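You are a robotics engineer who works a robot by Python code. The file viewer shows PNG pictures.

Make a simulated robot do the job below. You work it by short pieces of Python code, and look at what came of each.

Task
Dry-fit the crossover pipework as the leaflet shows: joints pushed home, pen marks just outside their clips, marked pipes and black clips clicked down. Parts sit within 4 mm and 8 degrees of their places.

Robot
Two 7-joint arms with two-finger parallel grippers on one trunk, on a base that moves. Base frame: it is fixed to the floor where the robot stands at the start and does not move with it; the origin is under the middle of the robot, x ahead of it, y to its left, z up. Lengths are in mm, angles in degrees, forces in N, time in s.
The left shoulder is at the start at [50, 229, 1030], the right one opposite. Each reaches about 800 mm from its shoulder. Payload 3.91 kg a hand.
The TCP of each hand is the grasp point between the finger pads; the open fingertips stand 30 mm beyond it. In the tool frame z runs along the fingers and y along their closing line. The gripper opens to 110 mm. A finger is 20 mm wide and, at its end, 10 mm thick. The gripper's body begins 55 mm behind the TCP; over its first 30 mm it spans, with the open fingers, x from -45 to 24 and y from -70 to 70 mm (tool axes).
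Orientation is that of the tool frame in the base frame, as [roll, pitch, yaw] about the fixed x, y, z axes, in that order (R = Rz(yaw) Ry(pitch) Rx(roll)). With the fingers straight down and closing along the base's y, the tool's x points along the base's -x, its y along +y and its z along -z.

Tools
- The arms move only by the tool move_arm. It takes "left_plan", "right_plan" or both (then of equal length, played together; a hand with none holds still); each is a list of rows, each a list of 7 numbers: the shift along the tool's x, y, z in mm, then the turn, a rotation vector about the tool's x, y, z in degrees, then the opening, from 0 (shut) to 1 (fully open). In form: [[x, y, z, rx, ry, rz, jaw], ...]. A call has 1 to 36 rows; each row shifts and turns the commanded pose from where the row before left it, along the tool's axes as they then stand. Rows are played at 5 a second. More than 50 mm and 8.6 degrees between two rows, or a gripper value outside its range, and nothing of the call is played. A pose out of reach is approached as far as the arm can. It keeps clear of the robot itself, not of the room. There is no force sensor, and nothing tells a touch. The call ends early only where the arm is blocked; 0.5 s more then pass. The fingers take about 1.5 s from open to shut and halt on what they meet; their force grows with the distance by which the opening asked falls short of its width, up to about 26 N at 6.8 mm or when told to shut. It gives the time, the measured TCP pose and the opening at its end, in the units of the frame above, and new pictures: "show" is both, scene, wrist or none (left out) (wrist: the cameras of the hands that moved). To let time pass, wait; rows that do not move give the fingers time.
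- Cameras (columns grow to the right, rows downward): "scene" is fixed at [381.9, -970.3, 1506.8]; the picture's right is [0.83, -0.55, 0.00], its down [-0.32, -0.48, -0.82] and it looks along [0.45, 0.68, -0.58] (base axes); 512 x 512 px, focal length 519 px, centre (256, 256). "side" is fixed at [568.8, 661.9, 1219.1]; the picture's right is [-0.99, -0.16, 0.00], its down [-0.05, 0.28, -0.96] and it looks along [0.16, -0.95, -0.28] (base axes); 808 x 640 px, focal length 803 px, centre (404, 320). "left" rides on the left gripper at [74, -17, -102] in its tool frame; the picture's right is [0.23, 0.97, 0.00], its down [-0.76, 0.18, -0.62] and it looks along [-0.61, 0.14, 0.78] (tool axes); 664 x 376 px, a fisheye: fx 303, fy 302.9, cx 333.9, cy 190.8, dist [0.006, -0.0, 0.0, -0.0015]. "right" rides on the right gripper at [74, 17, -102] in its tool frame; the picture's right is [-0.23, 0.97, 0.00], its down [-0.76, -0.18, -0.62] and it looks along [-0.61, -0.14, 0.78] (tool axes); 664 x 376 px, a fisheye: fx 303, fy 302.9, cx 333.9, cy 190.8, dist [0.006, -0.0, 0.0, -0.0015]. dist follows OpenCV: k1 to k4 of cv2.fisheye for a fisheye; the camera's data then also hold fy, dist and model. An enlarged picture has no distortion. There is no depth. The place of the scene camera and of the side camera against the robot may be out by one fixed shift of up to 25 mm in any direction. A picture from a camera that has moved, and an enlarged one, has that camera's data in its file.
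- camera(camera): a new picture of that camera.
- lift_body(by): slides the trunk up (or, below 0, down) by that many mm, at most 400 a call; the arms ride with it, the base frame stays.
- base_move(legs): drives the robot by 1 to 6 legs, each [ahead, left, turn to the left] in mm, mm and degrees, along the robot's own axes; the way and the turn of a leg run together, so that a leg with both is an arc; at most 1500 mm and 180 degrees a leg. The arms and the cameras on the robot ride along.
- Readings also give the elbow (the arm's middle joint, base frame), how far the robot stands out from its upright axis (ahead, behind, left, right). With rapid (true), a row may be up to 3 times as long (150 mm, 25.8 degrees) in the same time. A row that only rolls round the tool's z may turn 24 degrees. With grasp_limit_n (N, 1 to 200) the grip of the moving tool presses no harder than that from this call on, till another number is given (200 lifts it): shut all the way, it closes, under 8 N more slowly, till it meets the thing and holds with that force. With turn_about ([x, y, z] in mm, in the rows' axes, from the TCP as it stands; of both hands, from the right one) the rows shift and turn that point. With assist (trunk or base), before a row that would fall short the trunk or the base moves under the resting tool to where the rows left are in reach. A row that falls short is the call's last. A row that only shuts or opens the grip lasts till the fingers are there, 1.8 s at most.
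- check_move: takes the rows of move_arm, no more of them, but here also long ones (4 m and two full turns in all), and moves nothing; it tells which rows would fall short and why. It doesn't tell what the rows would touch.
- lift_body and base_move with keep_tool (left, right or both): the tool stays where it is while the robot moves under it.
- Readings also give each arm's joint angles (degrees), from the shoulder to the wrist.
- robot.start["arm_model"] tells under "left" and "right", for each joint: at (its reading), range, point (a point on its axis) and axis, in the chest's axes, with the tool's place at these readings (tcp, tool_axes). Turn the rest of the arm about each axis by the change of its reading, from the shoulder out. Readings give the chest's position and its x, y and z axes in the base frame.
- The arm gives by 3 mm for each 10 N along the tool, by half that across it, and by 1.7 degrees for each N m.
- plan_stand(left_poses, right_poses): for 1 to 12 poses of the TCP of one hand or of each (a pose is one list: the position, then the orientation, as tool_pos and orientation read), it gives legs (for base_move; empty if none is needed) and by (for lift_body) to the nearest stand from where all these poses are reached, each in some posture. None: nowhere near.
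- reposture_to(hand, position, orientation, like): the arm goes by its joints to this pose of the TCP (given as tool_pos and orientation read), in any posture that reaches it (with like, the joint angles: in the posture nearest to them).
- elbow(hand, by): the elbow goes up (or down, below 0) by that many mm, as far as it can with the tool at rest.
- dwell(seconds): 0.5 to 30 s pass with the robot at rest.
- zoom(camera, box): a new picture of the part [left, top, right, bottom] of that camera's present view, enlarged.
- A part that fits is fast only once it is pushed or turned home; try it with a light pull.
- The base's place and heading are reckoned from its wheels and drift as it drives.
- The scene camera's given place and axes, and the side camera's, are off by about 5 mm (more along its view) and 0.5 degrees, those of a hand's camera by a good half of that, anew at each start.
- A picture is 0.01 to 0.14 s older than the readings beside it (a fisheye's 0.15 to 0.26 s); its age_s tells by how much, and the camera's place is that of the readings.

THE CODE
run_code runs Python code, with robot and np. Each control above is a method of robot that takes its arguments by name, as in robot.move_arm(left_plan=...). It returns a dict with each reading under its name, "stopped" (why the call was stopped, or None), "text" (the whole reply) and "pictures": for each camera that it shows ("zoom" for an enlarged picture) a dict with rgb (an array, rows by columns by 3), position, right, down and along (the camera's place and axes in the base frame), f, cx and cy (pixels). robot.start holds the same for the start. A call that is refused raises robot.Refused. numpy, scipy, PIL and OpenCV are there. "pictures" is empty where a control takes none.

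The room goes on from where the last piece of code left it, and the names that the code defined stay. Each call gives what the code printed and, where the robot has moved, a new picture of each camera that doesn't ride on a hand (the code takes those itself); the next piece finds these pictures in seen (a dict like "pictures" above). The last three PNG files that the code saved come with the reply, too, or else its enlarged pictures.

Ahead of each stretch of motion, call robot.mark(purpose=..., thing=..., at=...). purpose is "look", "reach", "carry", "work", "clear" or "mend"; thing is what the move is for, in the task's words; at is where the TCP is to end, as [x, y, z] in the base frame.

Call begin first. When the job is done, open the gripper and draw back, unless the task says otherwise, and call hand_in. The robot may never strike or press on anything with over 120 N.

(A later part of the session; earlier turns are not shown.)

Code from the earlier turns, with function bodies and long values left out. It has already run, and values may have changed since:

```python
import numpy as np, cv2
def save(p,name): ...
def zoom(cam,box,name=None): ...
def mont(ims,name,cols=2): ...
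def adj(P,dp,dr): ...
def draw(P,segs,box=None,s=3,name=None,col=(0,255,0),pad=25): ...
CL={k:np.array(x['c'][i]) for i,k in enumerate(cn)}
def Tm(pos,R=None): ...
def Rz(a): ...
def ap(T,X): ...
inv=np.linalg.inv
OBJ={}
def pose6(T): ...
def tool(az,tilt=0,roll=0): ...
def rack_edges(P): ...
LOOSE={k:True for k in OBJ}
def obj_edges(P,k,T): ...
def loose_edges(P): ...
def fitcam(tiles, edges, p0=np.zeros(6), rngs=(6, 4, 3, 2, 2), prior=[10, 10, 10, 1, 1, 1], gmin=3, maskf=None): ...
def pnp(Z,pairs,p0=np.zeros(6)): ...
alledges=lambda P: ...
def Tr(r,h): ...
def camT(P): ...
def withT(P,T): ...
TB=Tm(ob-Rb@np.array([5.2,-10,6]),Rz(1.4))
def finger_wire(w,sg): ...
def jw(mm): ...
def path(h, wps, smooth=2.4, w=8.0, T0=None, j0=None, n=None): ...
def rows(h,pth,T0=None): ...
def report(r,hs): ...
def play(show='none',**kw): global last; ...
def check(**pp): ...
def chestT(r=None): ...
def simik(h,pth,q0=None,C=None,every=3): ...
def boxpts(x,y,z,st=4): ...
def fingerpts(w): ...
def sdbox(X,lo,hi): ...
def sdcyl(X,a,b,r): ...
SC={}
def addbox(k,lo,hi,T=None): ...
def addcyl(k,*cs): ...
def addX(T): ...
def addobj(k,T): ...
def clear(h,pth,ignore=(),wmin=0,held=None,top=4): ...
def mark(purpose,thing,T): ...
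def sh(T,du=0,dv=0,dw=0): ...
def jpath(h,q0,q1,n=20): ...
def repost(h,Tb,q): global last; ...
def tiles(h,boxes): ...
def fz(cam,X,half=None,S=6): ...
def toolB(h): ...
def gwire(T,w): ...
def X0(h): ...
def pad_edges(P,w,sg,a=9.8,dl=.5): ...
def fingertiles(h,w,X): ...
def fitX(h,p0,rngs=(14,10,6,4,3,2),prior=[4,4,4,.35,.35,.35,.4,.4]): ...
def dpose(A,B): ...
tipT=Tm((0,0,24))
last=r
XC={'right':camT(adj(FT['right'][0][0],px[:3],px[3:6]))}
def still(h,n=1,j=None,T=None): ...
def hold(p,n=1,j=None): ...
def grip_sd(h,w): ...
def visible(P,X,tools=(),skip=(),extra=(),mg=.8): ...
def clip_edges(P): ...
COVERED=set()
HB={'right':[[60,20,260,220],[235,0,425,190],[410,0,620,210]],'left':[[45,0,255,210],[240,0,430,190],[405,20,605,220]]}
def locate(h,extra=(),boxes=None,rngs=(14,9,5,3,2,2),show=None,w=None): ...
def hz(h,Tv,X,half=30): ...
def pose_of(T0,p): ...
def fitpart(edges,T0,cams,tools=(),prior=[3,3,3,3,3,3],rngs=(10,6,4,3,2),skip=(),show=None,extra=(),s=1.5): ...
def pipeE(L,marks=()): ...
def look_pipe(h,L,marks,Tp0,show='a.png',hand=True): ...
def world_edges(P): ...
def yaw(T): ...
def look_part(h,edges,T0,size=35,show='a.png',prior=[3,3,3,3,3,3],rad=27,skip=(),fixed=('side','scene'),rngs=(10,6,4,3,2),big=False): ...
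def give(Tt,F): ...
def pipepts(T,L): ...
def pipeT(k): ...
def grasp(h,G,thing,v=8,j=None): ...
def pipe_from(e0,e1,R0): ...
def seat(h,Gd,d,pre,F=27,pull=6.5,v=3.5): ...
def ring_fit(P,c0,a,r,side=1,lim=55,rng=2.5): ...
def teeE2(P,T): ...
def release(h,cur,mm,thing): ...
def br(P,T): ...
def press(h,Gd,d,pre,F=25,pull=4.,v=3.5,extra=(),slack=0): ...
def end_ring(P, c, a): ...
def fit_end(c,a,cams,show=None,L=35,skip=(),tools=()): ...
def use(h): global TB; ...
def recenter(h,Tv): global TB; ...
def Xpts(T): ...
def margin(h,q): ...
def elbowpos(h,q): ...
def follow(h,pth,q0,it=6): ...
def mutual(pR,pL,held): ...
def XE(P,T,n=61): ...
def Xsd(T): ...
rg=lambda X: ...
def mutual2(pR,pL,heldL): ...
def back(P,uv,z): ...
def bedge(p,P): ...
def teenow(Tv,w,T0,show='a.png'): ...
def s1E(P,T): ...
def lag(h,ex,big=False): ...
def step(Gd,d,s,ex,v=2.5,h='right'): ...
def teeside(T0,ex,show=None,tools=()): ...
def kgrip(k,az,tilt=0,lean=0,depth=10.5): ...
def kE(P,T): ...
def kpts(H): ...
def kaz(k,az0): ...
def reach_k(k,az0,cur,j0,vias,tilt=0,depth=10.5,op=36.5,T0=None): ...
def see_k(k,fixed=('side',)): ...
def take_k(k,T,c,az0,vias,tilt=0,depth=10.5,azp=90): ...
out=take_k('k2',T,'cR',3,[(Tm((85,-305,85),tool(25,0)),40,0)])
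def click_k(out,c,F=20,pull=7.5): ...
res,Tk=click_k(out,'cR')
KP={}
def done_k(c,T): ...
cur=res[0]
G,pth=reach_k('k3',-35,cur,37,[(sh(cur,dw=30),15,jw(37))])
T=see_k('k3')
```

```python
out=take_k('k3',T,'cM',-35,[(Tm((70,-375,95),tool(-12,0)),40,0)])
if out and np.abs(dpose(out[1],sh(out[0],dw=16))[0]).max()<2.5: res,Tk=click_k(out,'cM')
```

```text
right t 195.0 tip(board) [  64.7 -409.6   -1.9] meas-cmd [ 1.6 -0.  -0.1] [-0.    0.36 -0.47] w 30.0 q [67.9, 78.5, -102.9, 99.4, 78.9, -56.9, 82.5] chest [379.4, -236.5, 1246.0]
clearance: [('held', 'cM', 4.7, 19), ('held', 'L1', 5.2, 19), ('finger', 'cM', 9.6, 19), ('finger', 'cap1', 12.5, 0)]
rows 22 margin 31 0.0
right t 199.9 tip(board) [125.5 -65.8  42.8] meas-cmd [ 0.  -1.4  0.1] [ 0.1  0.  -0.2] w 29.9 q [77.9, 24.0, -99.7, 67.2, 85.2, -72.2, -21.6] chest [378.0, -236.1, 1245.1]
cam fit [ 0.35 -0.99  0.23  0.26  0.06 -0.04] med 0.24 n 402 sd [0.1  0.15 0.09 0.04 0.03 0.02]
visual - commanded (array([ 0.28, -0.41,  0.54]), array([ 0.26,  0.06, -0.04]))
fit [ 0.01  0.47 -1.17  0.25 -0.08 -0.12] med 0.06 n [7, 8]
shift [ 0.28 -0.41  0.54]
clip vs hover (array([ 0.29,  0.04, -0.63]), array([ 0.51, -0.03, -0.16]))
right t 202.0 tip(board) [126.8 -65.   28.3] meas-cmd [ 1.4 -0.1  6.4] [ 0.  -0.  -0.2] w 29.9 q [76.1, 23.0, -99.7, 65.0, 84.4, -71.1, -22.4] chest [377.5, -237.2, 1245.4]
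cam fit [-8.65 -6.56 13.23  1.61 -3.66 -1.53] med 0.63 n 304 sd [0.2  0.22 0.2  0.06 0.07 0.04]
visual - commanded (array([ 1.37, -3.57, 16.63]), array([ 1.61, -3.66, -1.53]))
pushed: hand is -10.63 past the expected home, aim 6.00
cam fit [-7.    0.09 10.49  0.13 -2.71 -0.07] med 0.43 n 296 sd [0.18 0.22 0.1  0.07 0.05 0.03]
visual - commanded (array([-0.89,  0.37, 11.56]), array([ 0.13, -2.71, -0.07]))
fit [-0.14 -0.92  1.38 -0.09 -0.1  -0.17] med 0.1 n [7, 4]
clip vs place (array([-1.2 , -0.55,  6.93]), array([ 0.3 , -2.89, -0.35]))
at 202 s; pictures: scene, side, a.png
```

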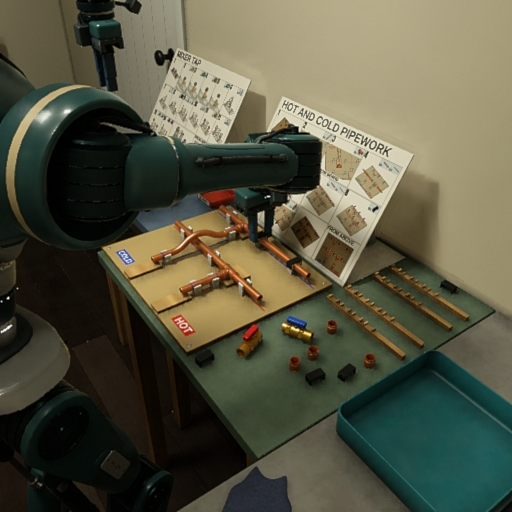

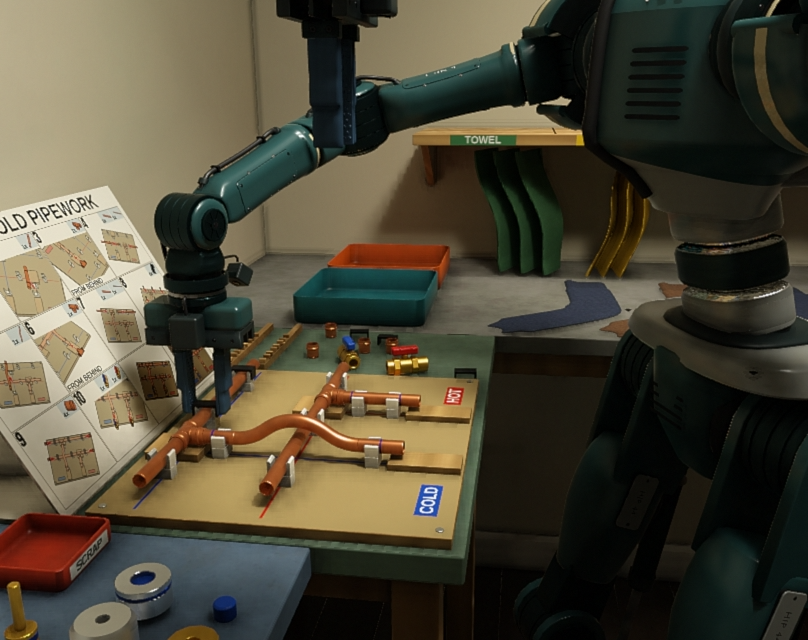

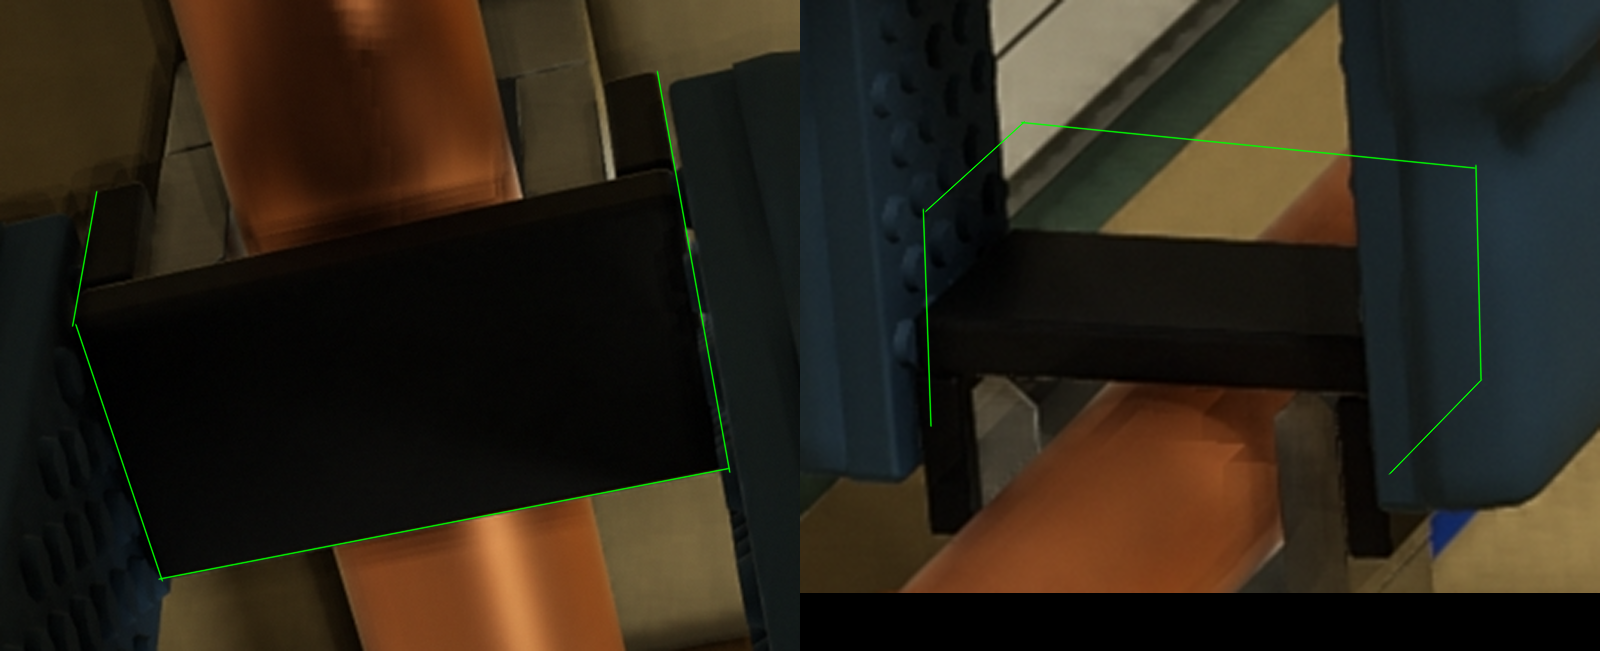

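```python
def locate(h,extra=(),boxes=None,rngs=(14,9,5,3,2,2),show=None,w=None,T0=None):
    Tc=toolB(h); Ti=Tc if T0 is None else T0; w=last[h+'_grip_width'] if w is None else w
    tl=[withT(zoom(h,b),Ti@XC[h]) for b in (boxes or HB[h])]
    cache={}
    def mk(P,X):
        key=len(X)
        if key not in cache: cache[key]=visible(P,X,[(h,Ti,w)],extra=extra,mg=2)
        return cache[key]
    p=fitcam(tl,world_edges,rngs=rngs,maskf=mk,prior=[4,4,4,.5,.5,.5])
    tl=[adj(Z,p[:3],p[3:]) for Z in tl]; Tv=camT(tl[0])@inv(XC[h])
    print('visual - commanded',dpose(Tv@tipT,Tc@tipT))
    if show: mont([draw(Z,[e for e in world_edges(Z) if ((e-Z['position'])@Z['along']>20).all()],[0,0,664,664],1) for Z in tl],show,3)
    return Tv,tl
def pushed(h,Gd,d,extra):
    T1,_=locate(h,extra=extra,rngs=(20,12,7,4,3,2),T0=Gd)
    s1=((T1@tipT)[:3,3]-(Gd@tipT)[:3,3])@d; cmd=((toolB(h)@tipT)[:3,3]-(Gd@tipT)[:3,3])@d
    print('pushed: hand is %.2f past the expected home, aim %.2f'%(s1,cmd)); return T1,s1
def tug(h,Gd,d,s1,pull,extra):
    Gh=sh(Gd,*(s1*d))
    r=play(**{h:hold(path(h,[(give(Gh,-pull*d),4,0)],smooth=1),2)})
    T2,_=locate(h,extra=extra,T0=Gh)
    s2=((T2@tipT)[:3,3]-(Gd@tipT)[:3,3])@d; cmd=((toolB(h)@tipT)[:3,3]-(Gd@tipT)[:3,3])@d
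    print('pulled: hand came back %.2f of %.2f asked'%(s1-s2,s1-cmd)); return Gh,T2,s1-s2
def press(h,Gd,d,pre,F=25,pull=4.,v=3.5,extra=(),slack=0):
    d=np.array(d,float)
    wp=[(T,vv,0) for T,vv in pre]+[(Gd,v,0),(sh(give(Gd,F*d),*(slack*d)),2.5,0)]
    r=play(**{h:hold(path(h,wp,smooth=1.2),2)})
    if r['stopped']: return None
    T1,s1=pushed(h,Gd,d,extra)
    if s1<-2: return None
    if not pull: return sh(Gd,*(s1*d)),T1,0
    return tug(h,Gd,d,s1,pull,extra)
P,Tk0,Tv0=out; Gp=sh(toolB('right'),dw=6); d=np.array([0,0,-1.]); ex=[lambda X:np.linalg.norm(X-P[:3,3]-[0,0,-6],axis=1)-20]
T1,s1=pushed('right',Gp,d,ex)
if abs(s1)<2:
    res=tug('right',Gp,d,s1,7.5,ex); T2=res[1]; T0=T2@inv(Tv0)@Tk0
    Tk=fitpart(kE,T0,[hz('right',T2,T0[:3,3]-[0,0,8],30),fz('side',T0[:3,3])],[('right',T2,29)],skip=('cM',),prior=[1,1,2,1,.5,.5],rngs=(12,8,5,3,2),show='a.png'); print('clip vs place',dpose(Tk,P))
```

```text
cam fit [-0.15 -0.06 -0.44  0.19  0.06 -0.08] med 0.23 n 362 sd [0.1  0.13 0.09 0.04 0.03 0.02]
visual - commanded (array([-0.19,  0.33,  5.78]), array([ 0.19,  0.06, -0.08]))
pushed: hand is 0.22 past the expected home, aim 6.00
right t 203.3 tip(board) [126.8 -65.   28.3] meas-cmd [ 1.4 -0.1 -1.6] [ 0.  -0.  -0.2] w 29.9 q [76.2, 23.2, -99.6, 65.6, 84.3, -71.1, -22.1] chest [379.0, -235.5, 1245.0]
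cam fit [ 0.03 -0.11 -0.2   0.2   0.13 -0.06] med 0.24 n 365 sd [0.1  0.13 0.1  0.04 0.03 0.02]
visual - commanded (array([-0.19,  0.32, -2.23]), array([ 0.2 ,  0.13, -0.06]))
pulled: hand came back 0.02 of 2.25 asked
fit [ 0.21 -0.5   0.73 -0.14  0.12 -0.05] med 0.07 n [7, 10]
clip vs place (array([ 0.03, -0.18,  0.53]), array([ 0.31,  0.16, -0.23]))
at 203 s; pictures: scene, side, a.png
```

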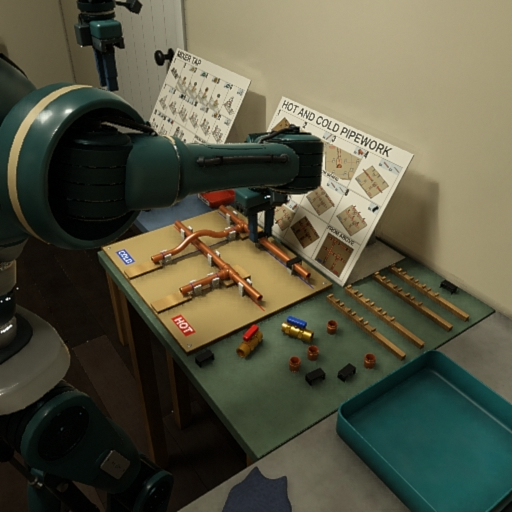

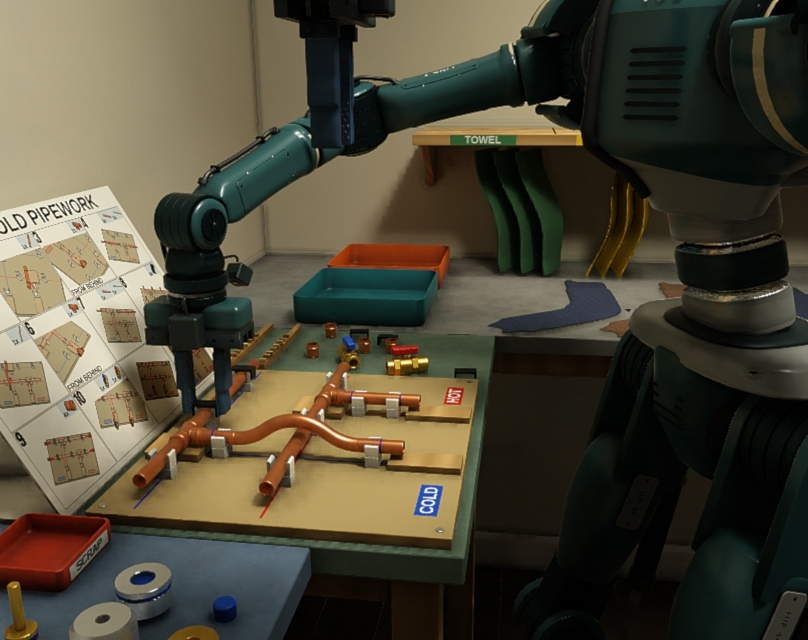

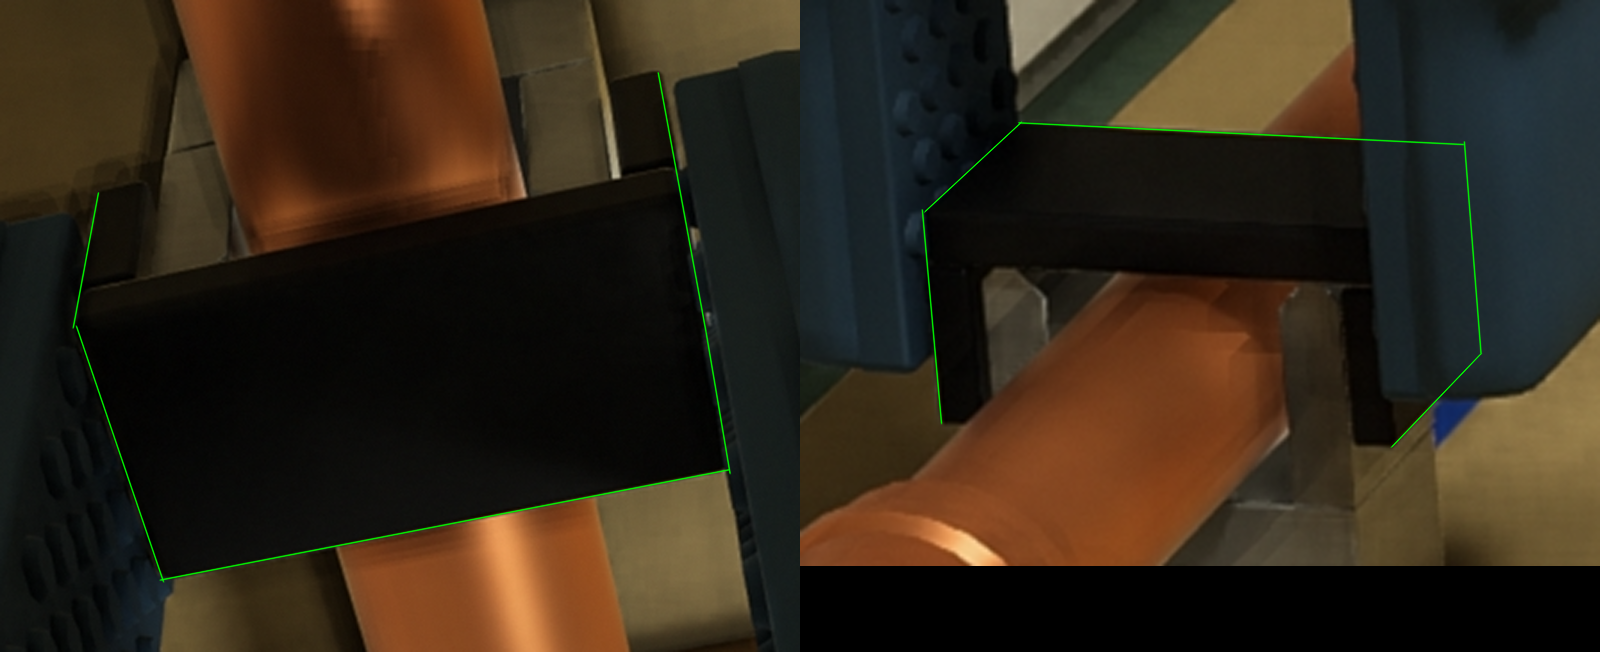

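```python
done_k('cM',Tk); cur=res[0]
tk=32; dk=6.3
G=kgrip('k6',kaz('k6',0),tk,depth=dk)
pth=path('right',[(sh(cur,dw=30),15,jw(37)),(Tm((112,-200,105),tool(55,10)),45,jw(38)),(Tm((150,-385,110),tool(15,25)),48,jw(38)),(sh(G,du=-35,dw=50),45,jw(38)),(sh(G,du=-5,dw=19),14,jw(38))],T0=TB@cur,j0=jw(37),w=8.4)
clear('right',pth[2:]+[(TB@G,jw(38))],top=7); q,mm,ee,Q=follow('right',pth+[(TB@G,0)],last['right_joint angles']); print('rows',len(pth),'margin',round(mm),round(ee,1),q.round())
check(right=pth+[(TB@G,jw(38))])
```

```text
clearance: [('finger', 'table', 3.3, 19), ('finger', 'k6', 3.8, 19), ('finger', 'k_cM', 14.8, 0), ('finger', 'wall', 19.1, 19), ('finger', 'cM', 19.4, 0), ('finger', 'stops315', 22.8, 19), ('finger', 'L1', 24.4, 0)]
rows 21 margin 27 0.0 [ 56.  41. -60.  29.  66. -40.  11.]
22 rows: every row is in reach
at 203 s; pictures: scene, side
```

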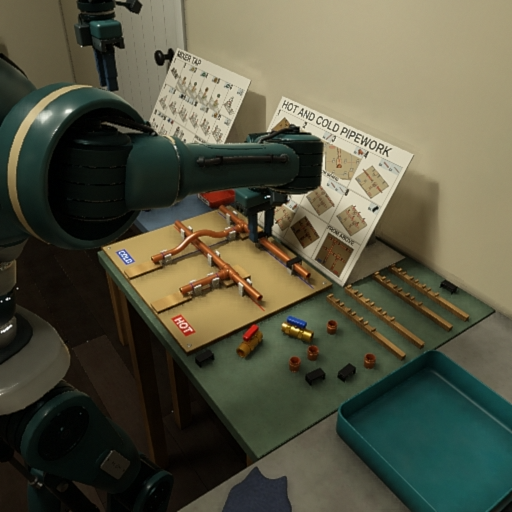

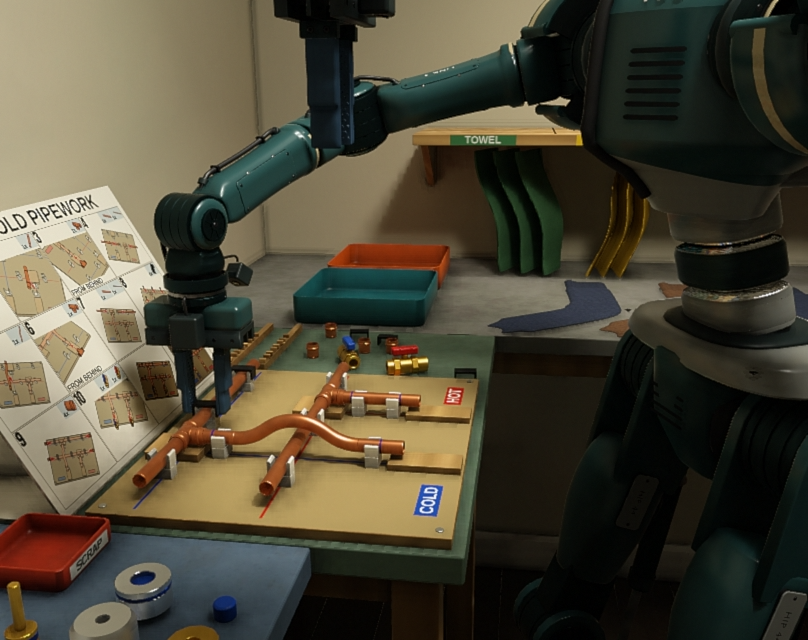

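```python
release('right',cur,37,'black clip')
mark('reach','black clip',G); r=play(right=hold(pth,2))
Tc=toolB('right'); T0=OBJ['k6']
def kE2(P,T):
    E=kE(P,T); loc=(P['position']-T[:3,3])@T[:3,:3]; sy=np.sign(loc[1])
    if abs(loc[1])>2*abs(loc[0]):
        for s in(-1,1): E+=[ap(T,[(s*12.3,sy*7.83,-5),(s*12.3,sy*7.83,-14)])] if s*loc[0]>12 else []
        E+=[ap(T,[(-11,sy*7.83,-3.55),(11,sy*7.83,-3.55)])]
    return E
Zh=hz('right',Tc,T0[:3,3]-[0,0,6],32)
T=fitpart(kE,T0,[Zh],[('right',Tc,38)],skip=('k6',),prior=[4,4,2,.3,.3,3],rngs=(40,25,14,8,5,3,2),show='a.png'); print(np.array(pose6(T)))
Z=fz('scene',T0[:3,3]); save(Z,'b.png')
```

```text
right t 204.0 tip(board) [128.  -66.7  27.9] meas-cmd [ 2.5 -1.8  0.2] [ 0.  -0.  -0.2] w 37.1 q [76.1, 23.2, -99.6, 65.2, 84.3, -71.1, -22.4] chest [379.2, -235.8, 1245.1]
right t 208.7 tip(board) [ 359.6 -407.3   19.6] meas-cmd [ 1.8 -1.2 -0.9] [-0.1   0.3   0.14] w 37.1 q [66.7, 47.0, -91.7, 37.4, 84.5, -35.4, 19.2] chest [378.5, -235.5, 1241.9]
fit [-1.62  0.69  2.04 -1.28  0.04  0.01] med 0.21 n [34]
[ 364.5 -405.4    4.7   -0.1   -1.3  -89.3]
at 209 s; pictures: scene, side, a.png, b.png
```

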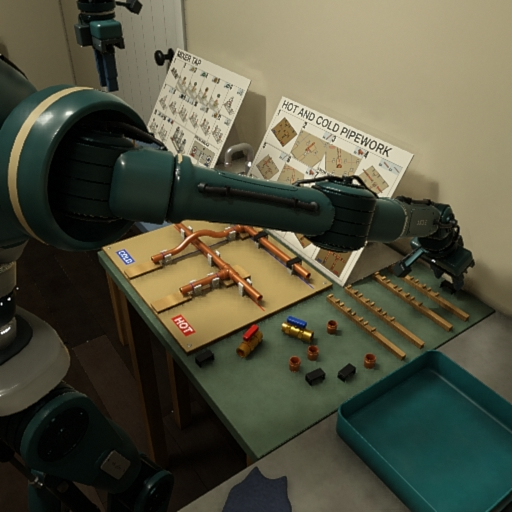

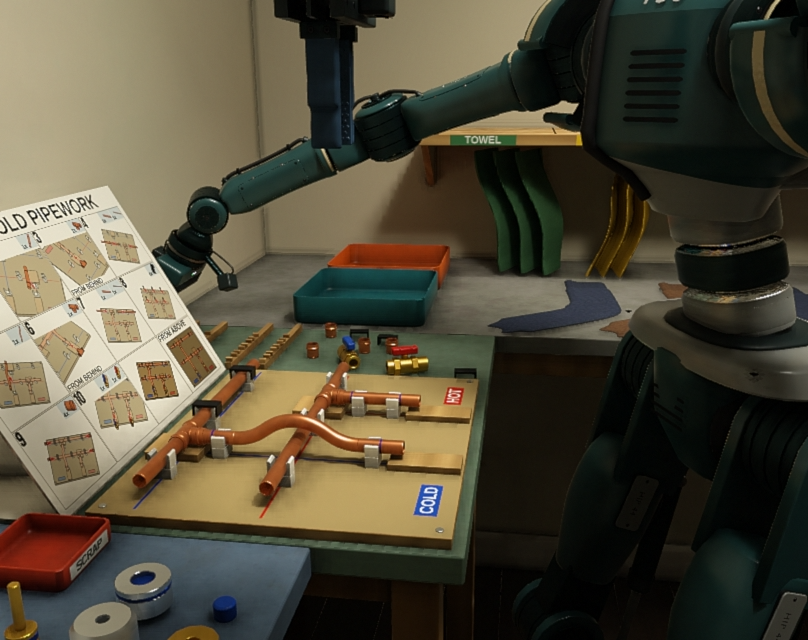

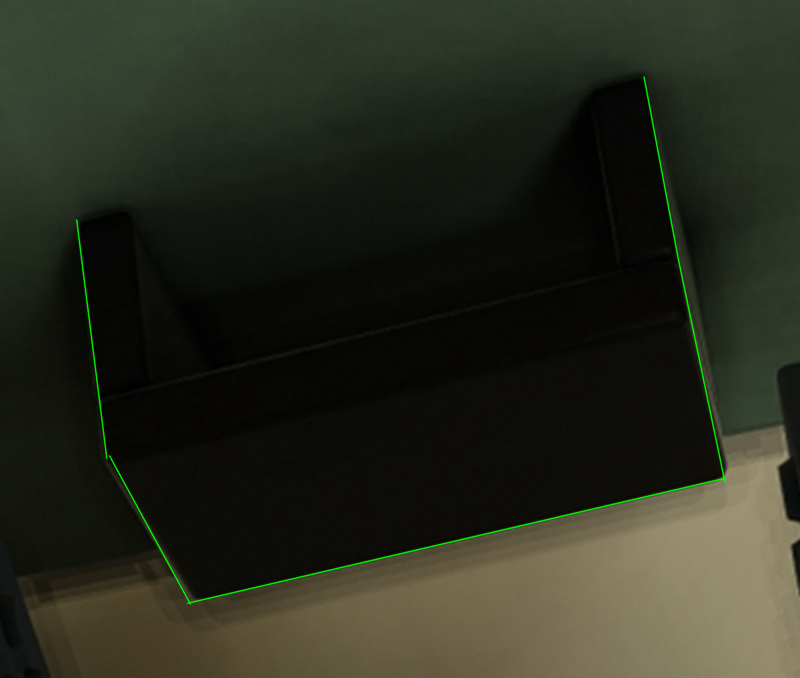

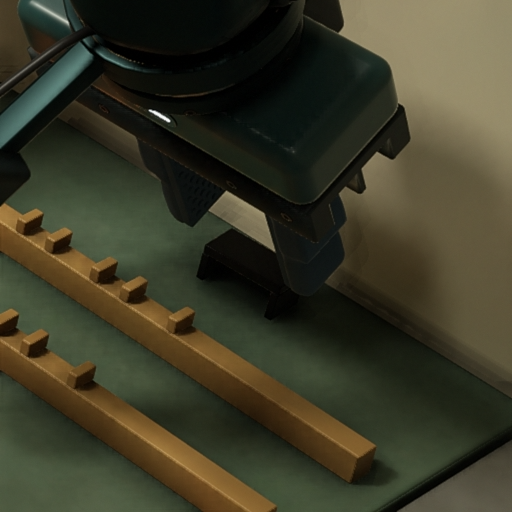

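```python
T1=Tm((365.0,-405.6,4.0),Rz(-89.3))
T=fitpart(kE,T1,[Zh],[('right',Tc,38)],skip=('k6',),prior=[4,4,.02,.01,.01,3],rngs=(14,8,5,3,2)); print(np.array(pose6(T)))
def take_k(k,T,c,az0,vias,tilt=0,depth=10.5,azp=90,pre=()):
    OBJ[k]=T; G=kgrip(k,kaz(k,az0),tilt,depth=depth); H=inv(G)@T
    w=grasp('right',G,'black clip')
    if not 28<w<31.5: print('bad grip',w); return None
    del SC[k]; LOOSE[k]=False
    P=Tm((*CL[c],31.6),Rz(azp-kaz(k,az0))@T[:3,:3]); Gp=P@inv(H)
    pth=path('right',[(sh(G,dw=24),13,0)]+vias+[(sh(Gp,dw=42),42,0),(sh(Gp,dw=16),13,0)],w=8.4)
    clear('right',pth[2:],held=kpts(H),wmin=30.4,top=5); q,mm,ee,Q=follow('right',pth,last['right_joint angles']); print('rows',len(pth),'margin',round(mm),round(ee,1))
    if ee>1: return None
    mark('carry','black clip',Gp); r=play(right=hold(pth,2))
    T0=toolB('right')@H; ex=[lambda X:np.linalg.norm(X-T0[:3,3]-[0,0,-6],axis=1)-20]
    Tv,tl=locate('right',extra=ex,rngs=(24,16,9,5,3,2,2)); T0=Tv@H
    cams=[hz('right',Tv,T0[:3,3]-[0,0,8],30)]+[fz('side',T0[:3,3])]
    Tk=fitpart(kE,T0,cams,[('right',Tv,29)],prior=[1,2,2,2,.5,.5],rngs=(12,8,5,3,2),show='a.png'); recenter('right',Tv); print('clip vs hover',dpose(Tk,sh(P,dw=16)))
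    return P,Tk,Tv
out=take_k('k6',T,'cL',0,[(Tm((300,-405,90),tool(0,tk)),40,0),(Tm((130,-370,110),tool(15,tk)),48,0),(Tm((110,-200,110),tool(55,tk)),48,0)],tilt=tk,depth=dk)
```

```text
fit [ 0.67 -0.07 -0.   -0.   -0.    1.81] med 0.2 n [35]
[ 365.7 -405.7    4.    -0.    -0.   -87.5]
right t 210.2 tip(board) [ 365.  -406.6    2.2] meas-cmd [ 2.6 -0.7 -0.5] [-0.11  0.39 -0.06] w 30.0 q [63.8, 42.0, -87.6, 27.5, 90.0, -34.4, 8.1] chest [378.5, -235.5, 1241.9]
clearance: [('held', 'cL', 5.1, 20), ('held', 'S1', 5.2, 20), ('finger', 'cL', 9.0, 20), ('finger', 'S1', 14.1, 20), ('held', 'teeC', 25.5, 20)]
rows 23 margin 29 0.0
right t 215.3 tip(board) [128.8  55.2  46.4] meas-cmd [3.2 0.5 0. ] [-0.1   0.17 -0.39] w 30.0 q [72.0, 21.2, -94.5, 61.8, 97.9, -44.3, -33.3] chest [378.6, -237.2, 1243.7]
cam fit [ 1.5   1.27 -1.6   0.    0.29 -0.03] med 0.26 n 299 sd [0.04 0.06 0.05 0.03 0.01 0.02]
visual - commanded (array([ 1.22,  1.26, -1.67]), array([ 0.  ,  0.29, -0.03]))
fit [ 0.24 -0.39  0.69 -0.16  0.18 -0.06] med 0.19 n [9, 21]
shift [ 1.22  1.26 -1.67]
clip vs hover (array([ 1.47,  0.87, -0.98]), array([-0.16,  0.47, -0.09]))
at 215 s; pictures: scene, side, a.png
```

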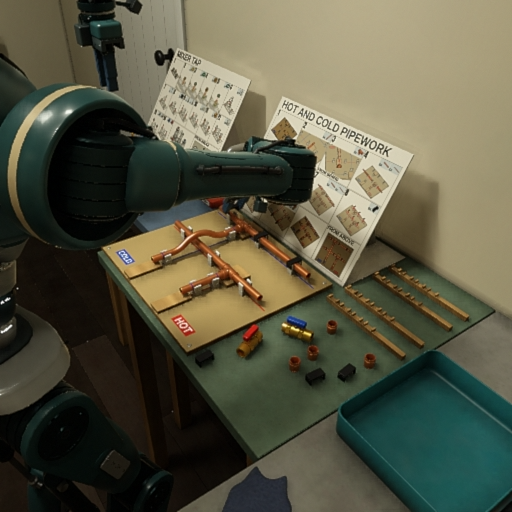

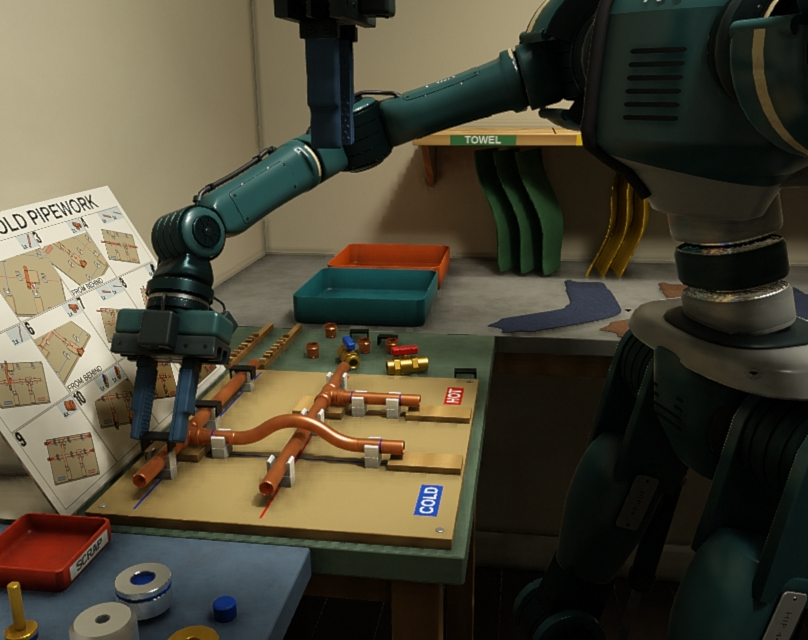

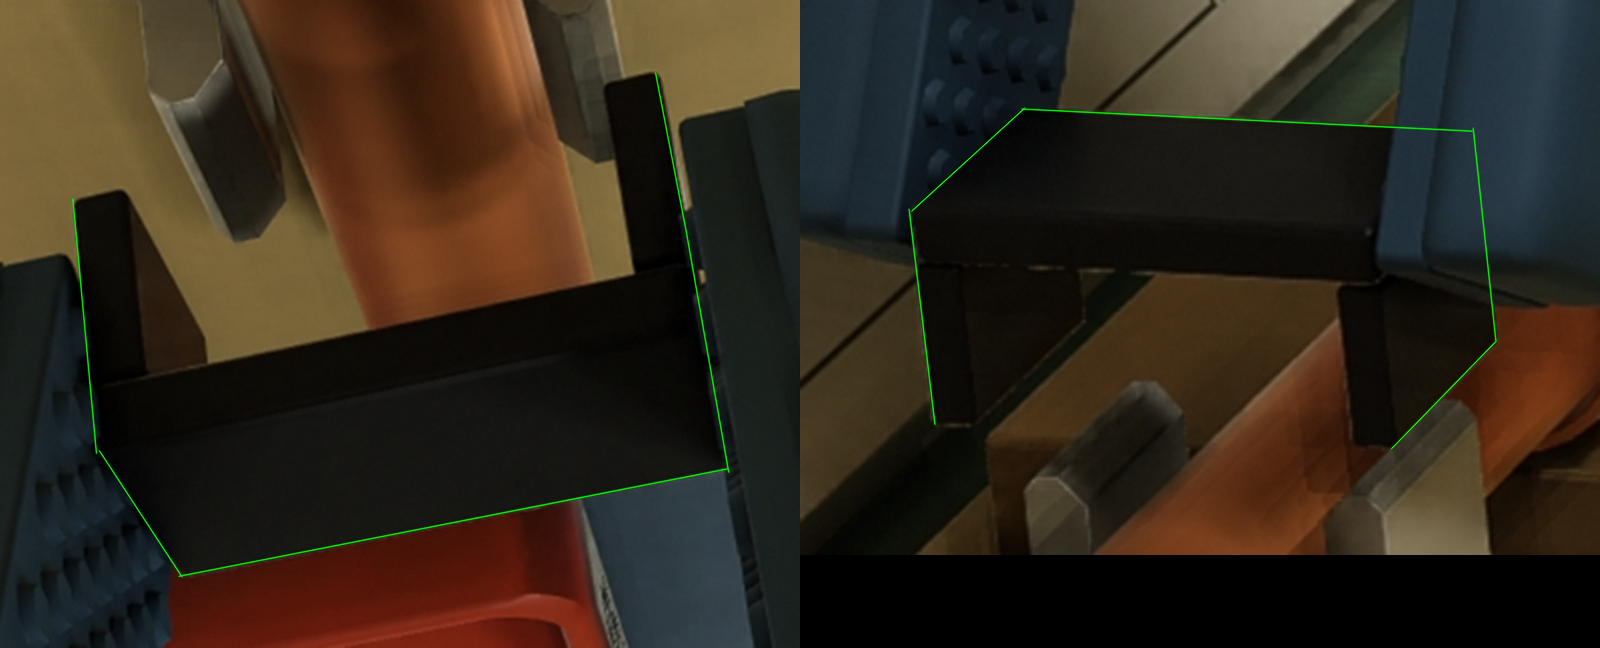

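```python
def click_k(out,c,F=20,pull=7.5):
    P,Tk,Tv=out
    Gp=sh(toolB('right'),*(P[:3,3]-Tk[:3,3]))
    COVERED.add(c) if isinstance(COVERED,set) else COVERED.append(c)
    ex=[lambda X:np.linalg.norm(X-P[:3,3]-[0,0,-6],axis=1)-20]
    mark('work','black clip',Gp)
    res=press('right',Gp,(0,0,-1),[(sh(Gp,dw=13),2.5),(sh(Gp,dw=9),3)],F=F,pull=pull,v=4.5,extra=ex)
    T2=res[1] if res else locate('right',extra=ex,rngs=(36,24,14,8,4,3,2),T0=Gp)[0]
    T0=T2@inv(Tv)@Tk
    cams=[hz('right',T2,T0[:3,3]-[0,0,8],30)]+[fz('side',T0[:3,3])]
    T=fitpart(kE,T0,cams,[('right',T2,29)],skip=(c,),prior=[1,1,2,1,.5,.5],rngs=(12,8,5,3,2),show='a.png'); print('clip vs place',dpose(T,P))
    return res,T
res,Tk=click_k(out,'cL')
```

```text
right t 217.4 tip(board) [128.3  55.1  30.7] meas-cmd [ 3.  -1.3  6.2] [ 0.2  0.  -0.3] w 30.0 q [70.0, 20.5, -93.9, 60.0, 97.6, -43.2, -34.9] chest [376.6, -237.3, 1246.3]
cam fit [ 0.09 -0.44 -0.46  0.26  0.08 -0.02] med 0.27 n 293 sd [0.04 0.05 0.05 0.03 0.01 0.02]
visual - commanded (array([ 0.05, -1.32,  5.35]), array([ 0.26,  0.08, -0.02]))
pushed: hand is -0.10 past the expected home, aim 5.25
right t 218.5 tip(board) [128.3  55.2  30.7] meas-cmd [ 3.   0.6 -1. ] [-0.1 -0.  -0.3] w 30.0 q [70.3, 20.7, -94.1, 60.7, 97.0, -43.3, -34.0] chest [379.7, -236.4, 1244.6]
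cam fit [ 0.01 -0.02  0.23 -0.09  0.07 -0.05] med 0.26 n 293 sd [0.04 0.05 0.05 0.03 0.01 0.02]
visual - commanded (array([ 0.03,  0.31, -1.95]), array([-0.09,  0.07, -0.05]))
pulled: hand came back 0.02 of 1.97 asked
fit [-0.03 -0.13 -0.03  1.16 -0.16  0.13] med 0.08 n [8, 21]
clip vs place (array([-0.01, -0.27,  0.08]), array([0.91, 0.08, 0.03]))
at 219 s; pictures: scene, side, a.png
```

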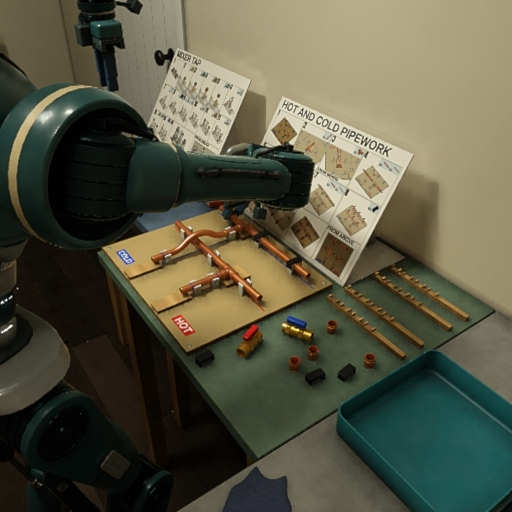

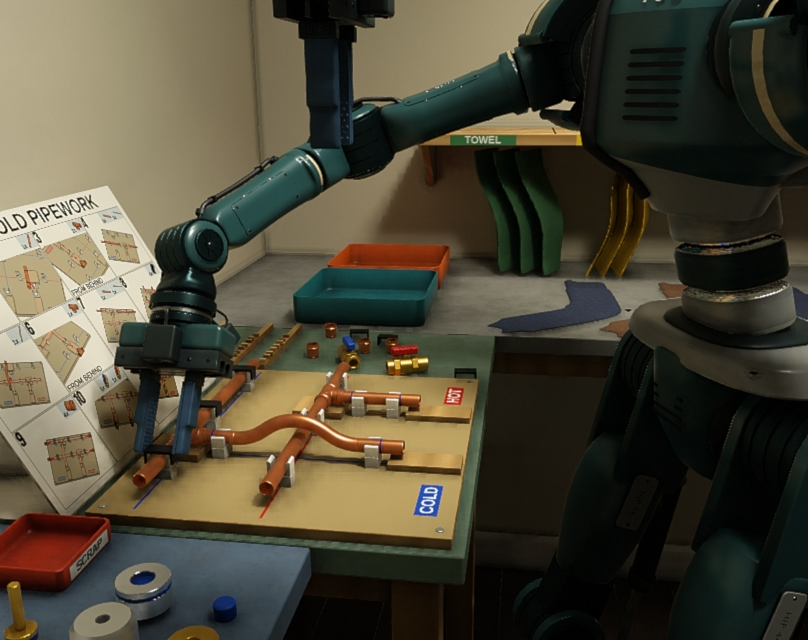

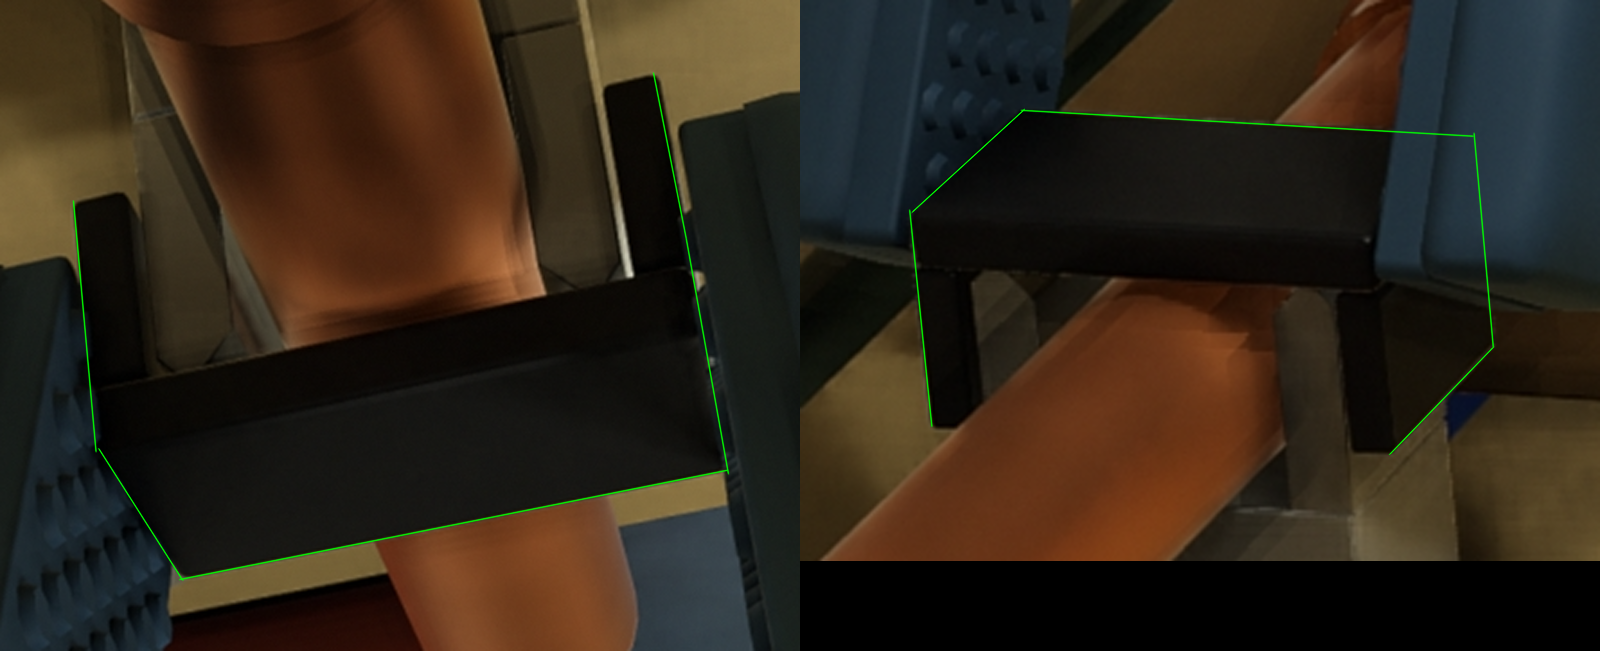

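```python
done_k('cL',Tk); cur=res[0]
G,pth=reach_k('k5',98,cur,37,[(sh(cur,dv=-10,dw=30),15,jw(37)),(Tm((105,-30,110),tool(90,22)),45,jw(37))])
release('right',cur,37,'black clip')
mark('reach','black clip',G); r=play(right=hold(pth,2))
T=see_k('k5')
```

```text
clearance: [('finger', 'k5', 3.0, 17), ('finger', 'table', 4.4, 17), ('finger', 'cap4', 9.3, 17), ('finger', 'k4', 11.1, 17), ('finger', 'k_cL', 19.0, 0)]
rows 19 margin 32 0.0
right t 219.2 tip(board) [127.4  54.4  28.6] meas-cmd [ 2.1 -0.7 -1.1] [-0.1 -0.  -0.3] w 37.0 q [70.2, 20.8, -94.2, 60.8, 96.9, -43.3, -34.0] chest [379.2, -236.9, 1244.7]
right t 223.5 tip(board) [  27.3 -460.8   17.2] meas-cmd [ 0.6 -1.1 -0.5] [-0.02  0.1  -0.3 ] w 37.0 q [75.4, 90.9, -110.7, 107.3, 78.3, -56.4, -54.7] chest [377.9, -236.4, 1243.0]
cam fit [-3.84 -2.96  0.39  0.23 -0.83 -0.01] med 0.3 n 140 sd [0.5  0.71 0.39 0.27 0.16 0.07]
visual - commanded (array([-1.98, -2.43,  0.78]), array([ 0.23, -0.83, -0.01]))
shift [-1.98 -2.43  0.78]
fit [ 0.02  0.04  0.02  0.   -0.    0.47] med 0.35 n [34, 29]
clip [  26.8 -459.6    2.7   -0.    -0.     8.7]
at 224 s; pictures: scene, side, a.png
```

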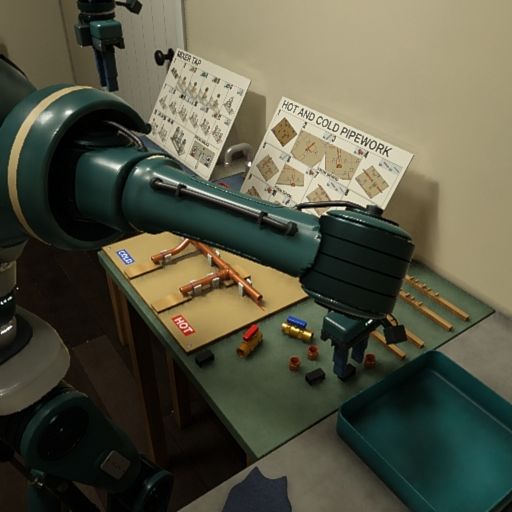

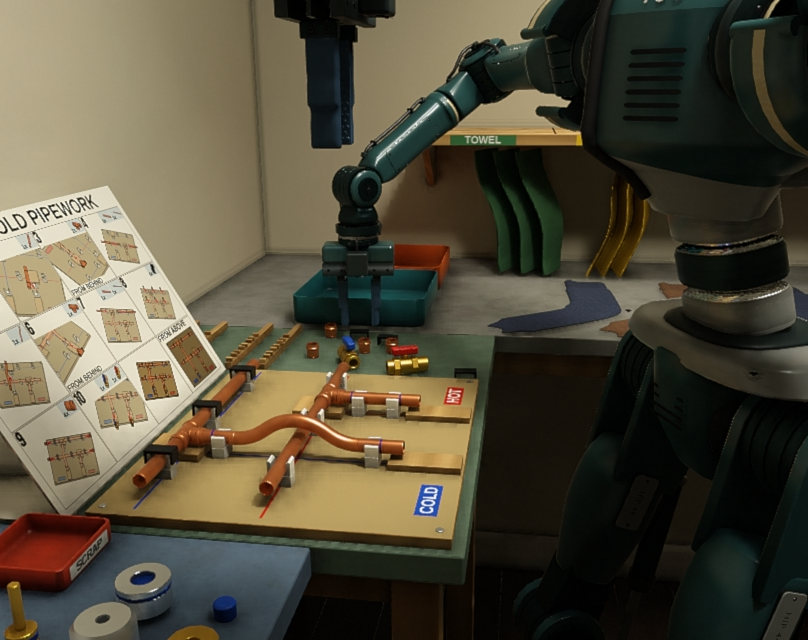

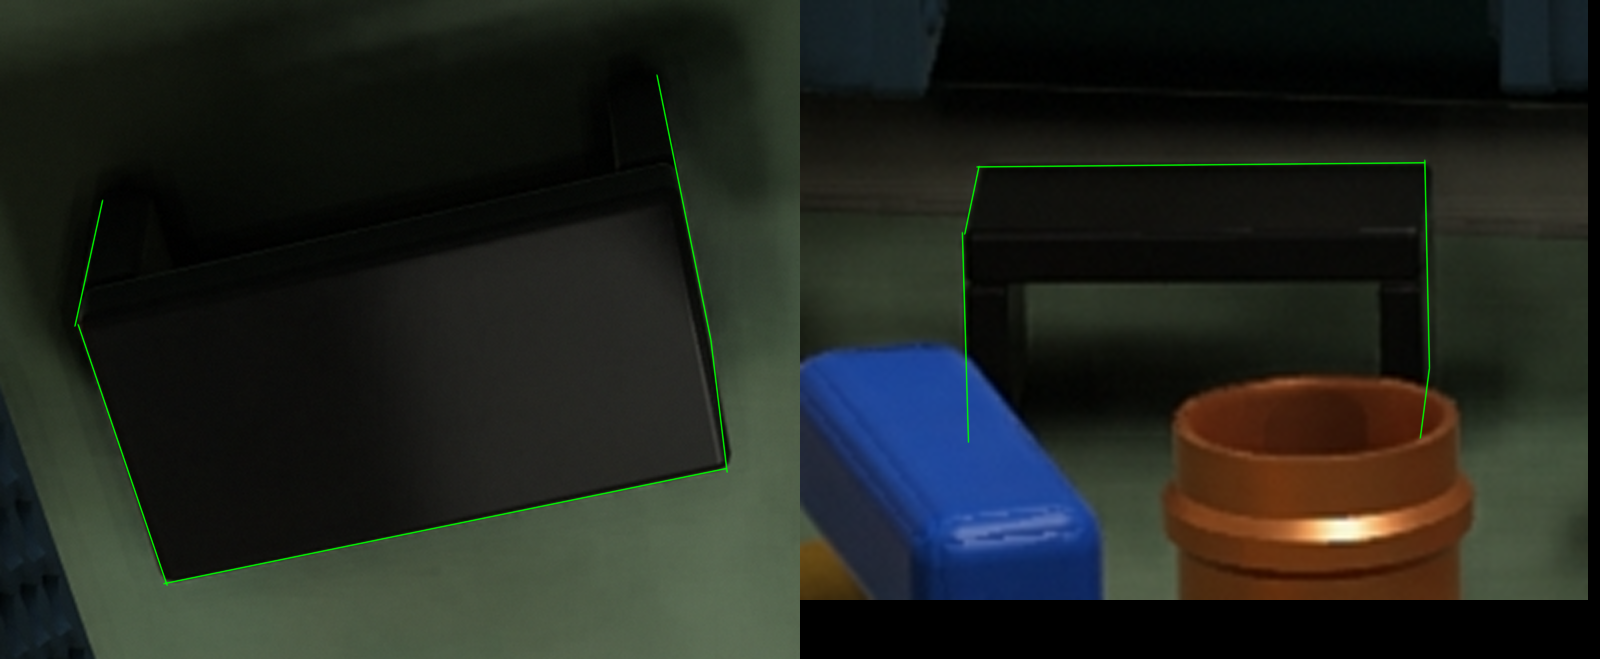

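```python
out=take_k('k5',T,'hL',98,[(Tm((25,-420,100),tool(97,0)),40,0),(Tm((3,15,118),tool(90,0)),48,0)])
if out and np.abs(dpose(out[1],sh(out[0],dw=16))[0]).max()<3.5: res,Tk=click_k(out,'hL')
```

```text
right t 225.3 tip(board) [  27.3 -461.3   -1.2] meas-cmd [ 0.5 -1.5  0.6] [-0.3  -0.05 -0.17] w 30.1 q [73.3, 88.2, -112.0, 104.9, 77.7, -53.0, -54.0] chest [377.9, -236.4, 1243.0]
clearance: [('held', 'hL', 5.1, 16), ('held', 'L2', 5.6, 16), ('finger', 'hL', 9.9, 16), ('finger', 'L2', 15.5, 16), ('finger', 'cap4', 16.7, 0)]
rows 19 margin 25 0.0
right t 229.7 tip(board) [ 2.1 56.7 42.8] meas-cmd [ 1.9 -1.4 -0.3] [ 0.1  0.  -0.4] w 30.1 q [77.8, 5.9, -101.8, 70.1, 82.8, -73.8, 0.0] chest [377.9, -236.4, 1242.9]
cam fit [ 1.47  1.31 -0.35  0.16  0.24 -0.1 ] med 0.24 n 308 sd [0.09 0.07 0.03 0.03 0.02 0.01]
visual - commanded (array([ 1.06,  1.63, -0.21]), array([ 0.16,  0.24, -0.1 ]))
fit [ 0.06 -0.13 -0.92  0.05 -0.02 -0.29] med 0.03 n [7, 7]
shift [ 1.06  1.63 -0.21]
clip vs hover (array([ 1.14,  1.49, -1.14]), array([ 0.21,  0.22, -0.39]))
right t 231.8 tip(board) [ 2.  57.3 27.3] meas-cmd [ 1.8 -0.9  5.2] [ 0.1 -0.1 -0.4] w 30.1 q [76.2, 5.6, -102.2, 68.8, 81.7, -72.7, -0.4] chest [378.8, -236.7, 1243.9]
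cam fit [ 0.31 -0.39 -0.11  0.17  0.2  -0.09] med 0.25 n 304 sd [0.09 0.06 0.03 0.03 0.02 0.01]
visual - commanded (array([-0.03, -0.04,  6.04]), array([ 0.17,  0.2 , -0.09]))
pushed: hand is -0.04 past the expected home, aim 6.00
right t 233.5 tip(board) [ 1.3 58.  32.4] meas-cmd [ 1.3 -0.2  2.1] [-0.   0.1 -0.2] w 30.1 q [76.5, 5.9, -101.9, 69.5, 81.8, -73.0, -0.2] chest [378.7, -234.8, 1243.5]
cam fit [ 0.87 -0.32  2.33  0.28  0.63 -0.07] med 0.41 n 298 sd [0.1  0.1  0.05 0.04 0.02 0.02]
visual - commanded (array([-0.45,  0.27,  0.25]), array([ 0.28,  0.63, -0.07]))
pulled: hand came back 2.50 of 2.25 asked
fit [ 0.53 -0.65  0.99 -0.46 -0.3  -0.21] med 0.22 n [7, 9]
clip vs place (array([ 0.11, -0.38,  3.54]), array([-0.13,  0.31, -0.57]))
at 233 s; pictures: scene, side, a.png
```

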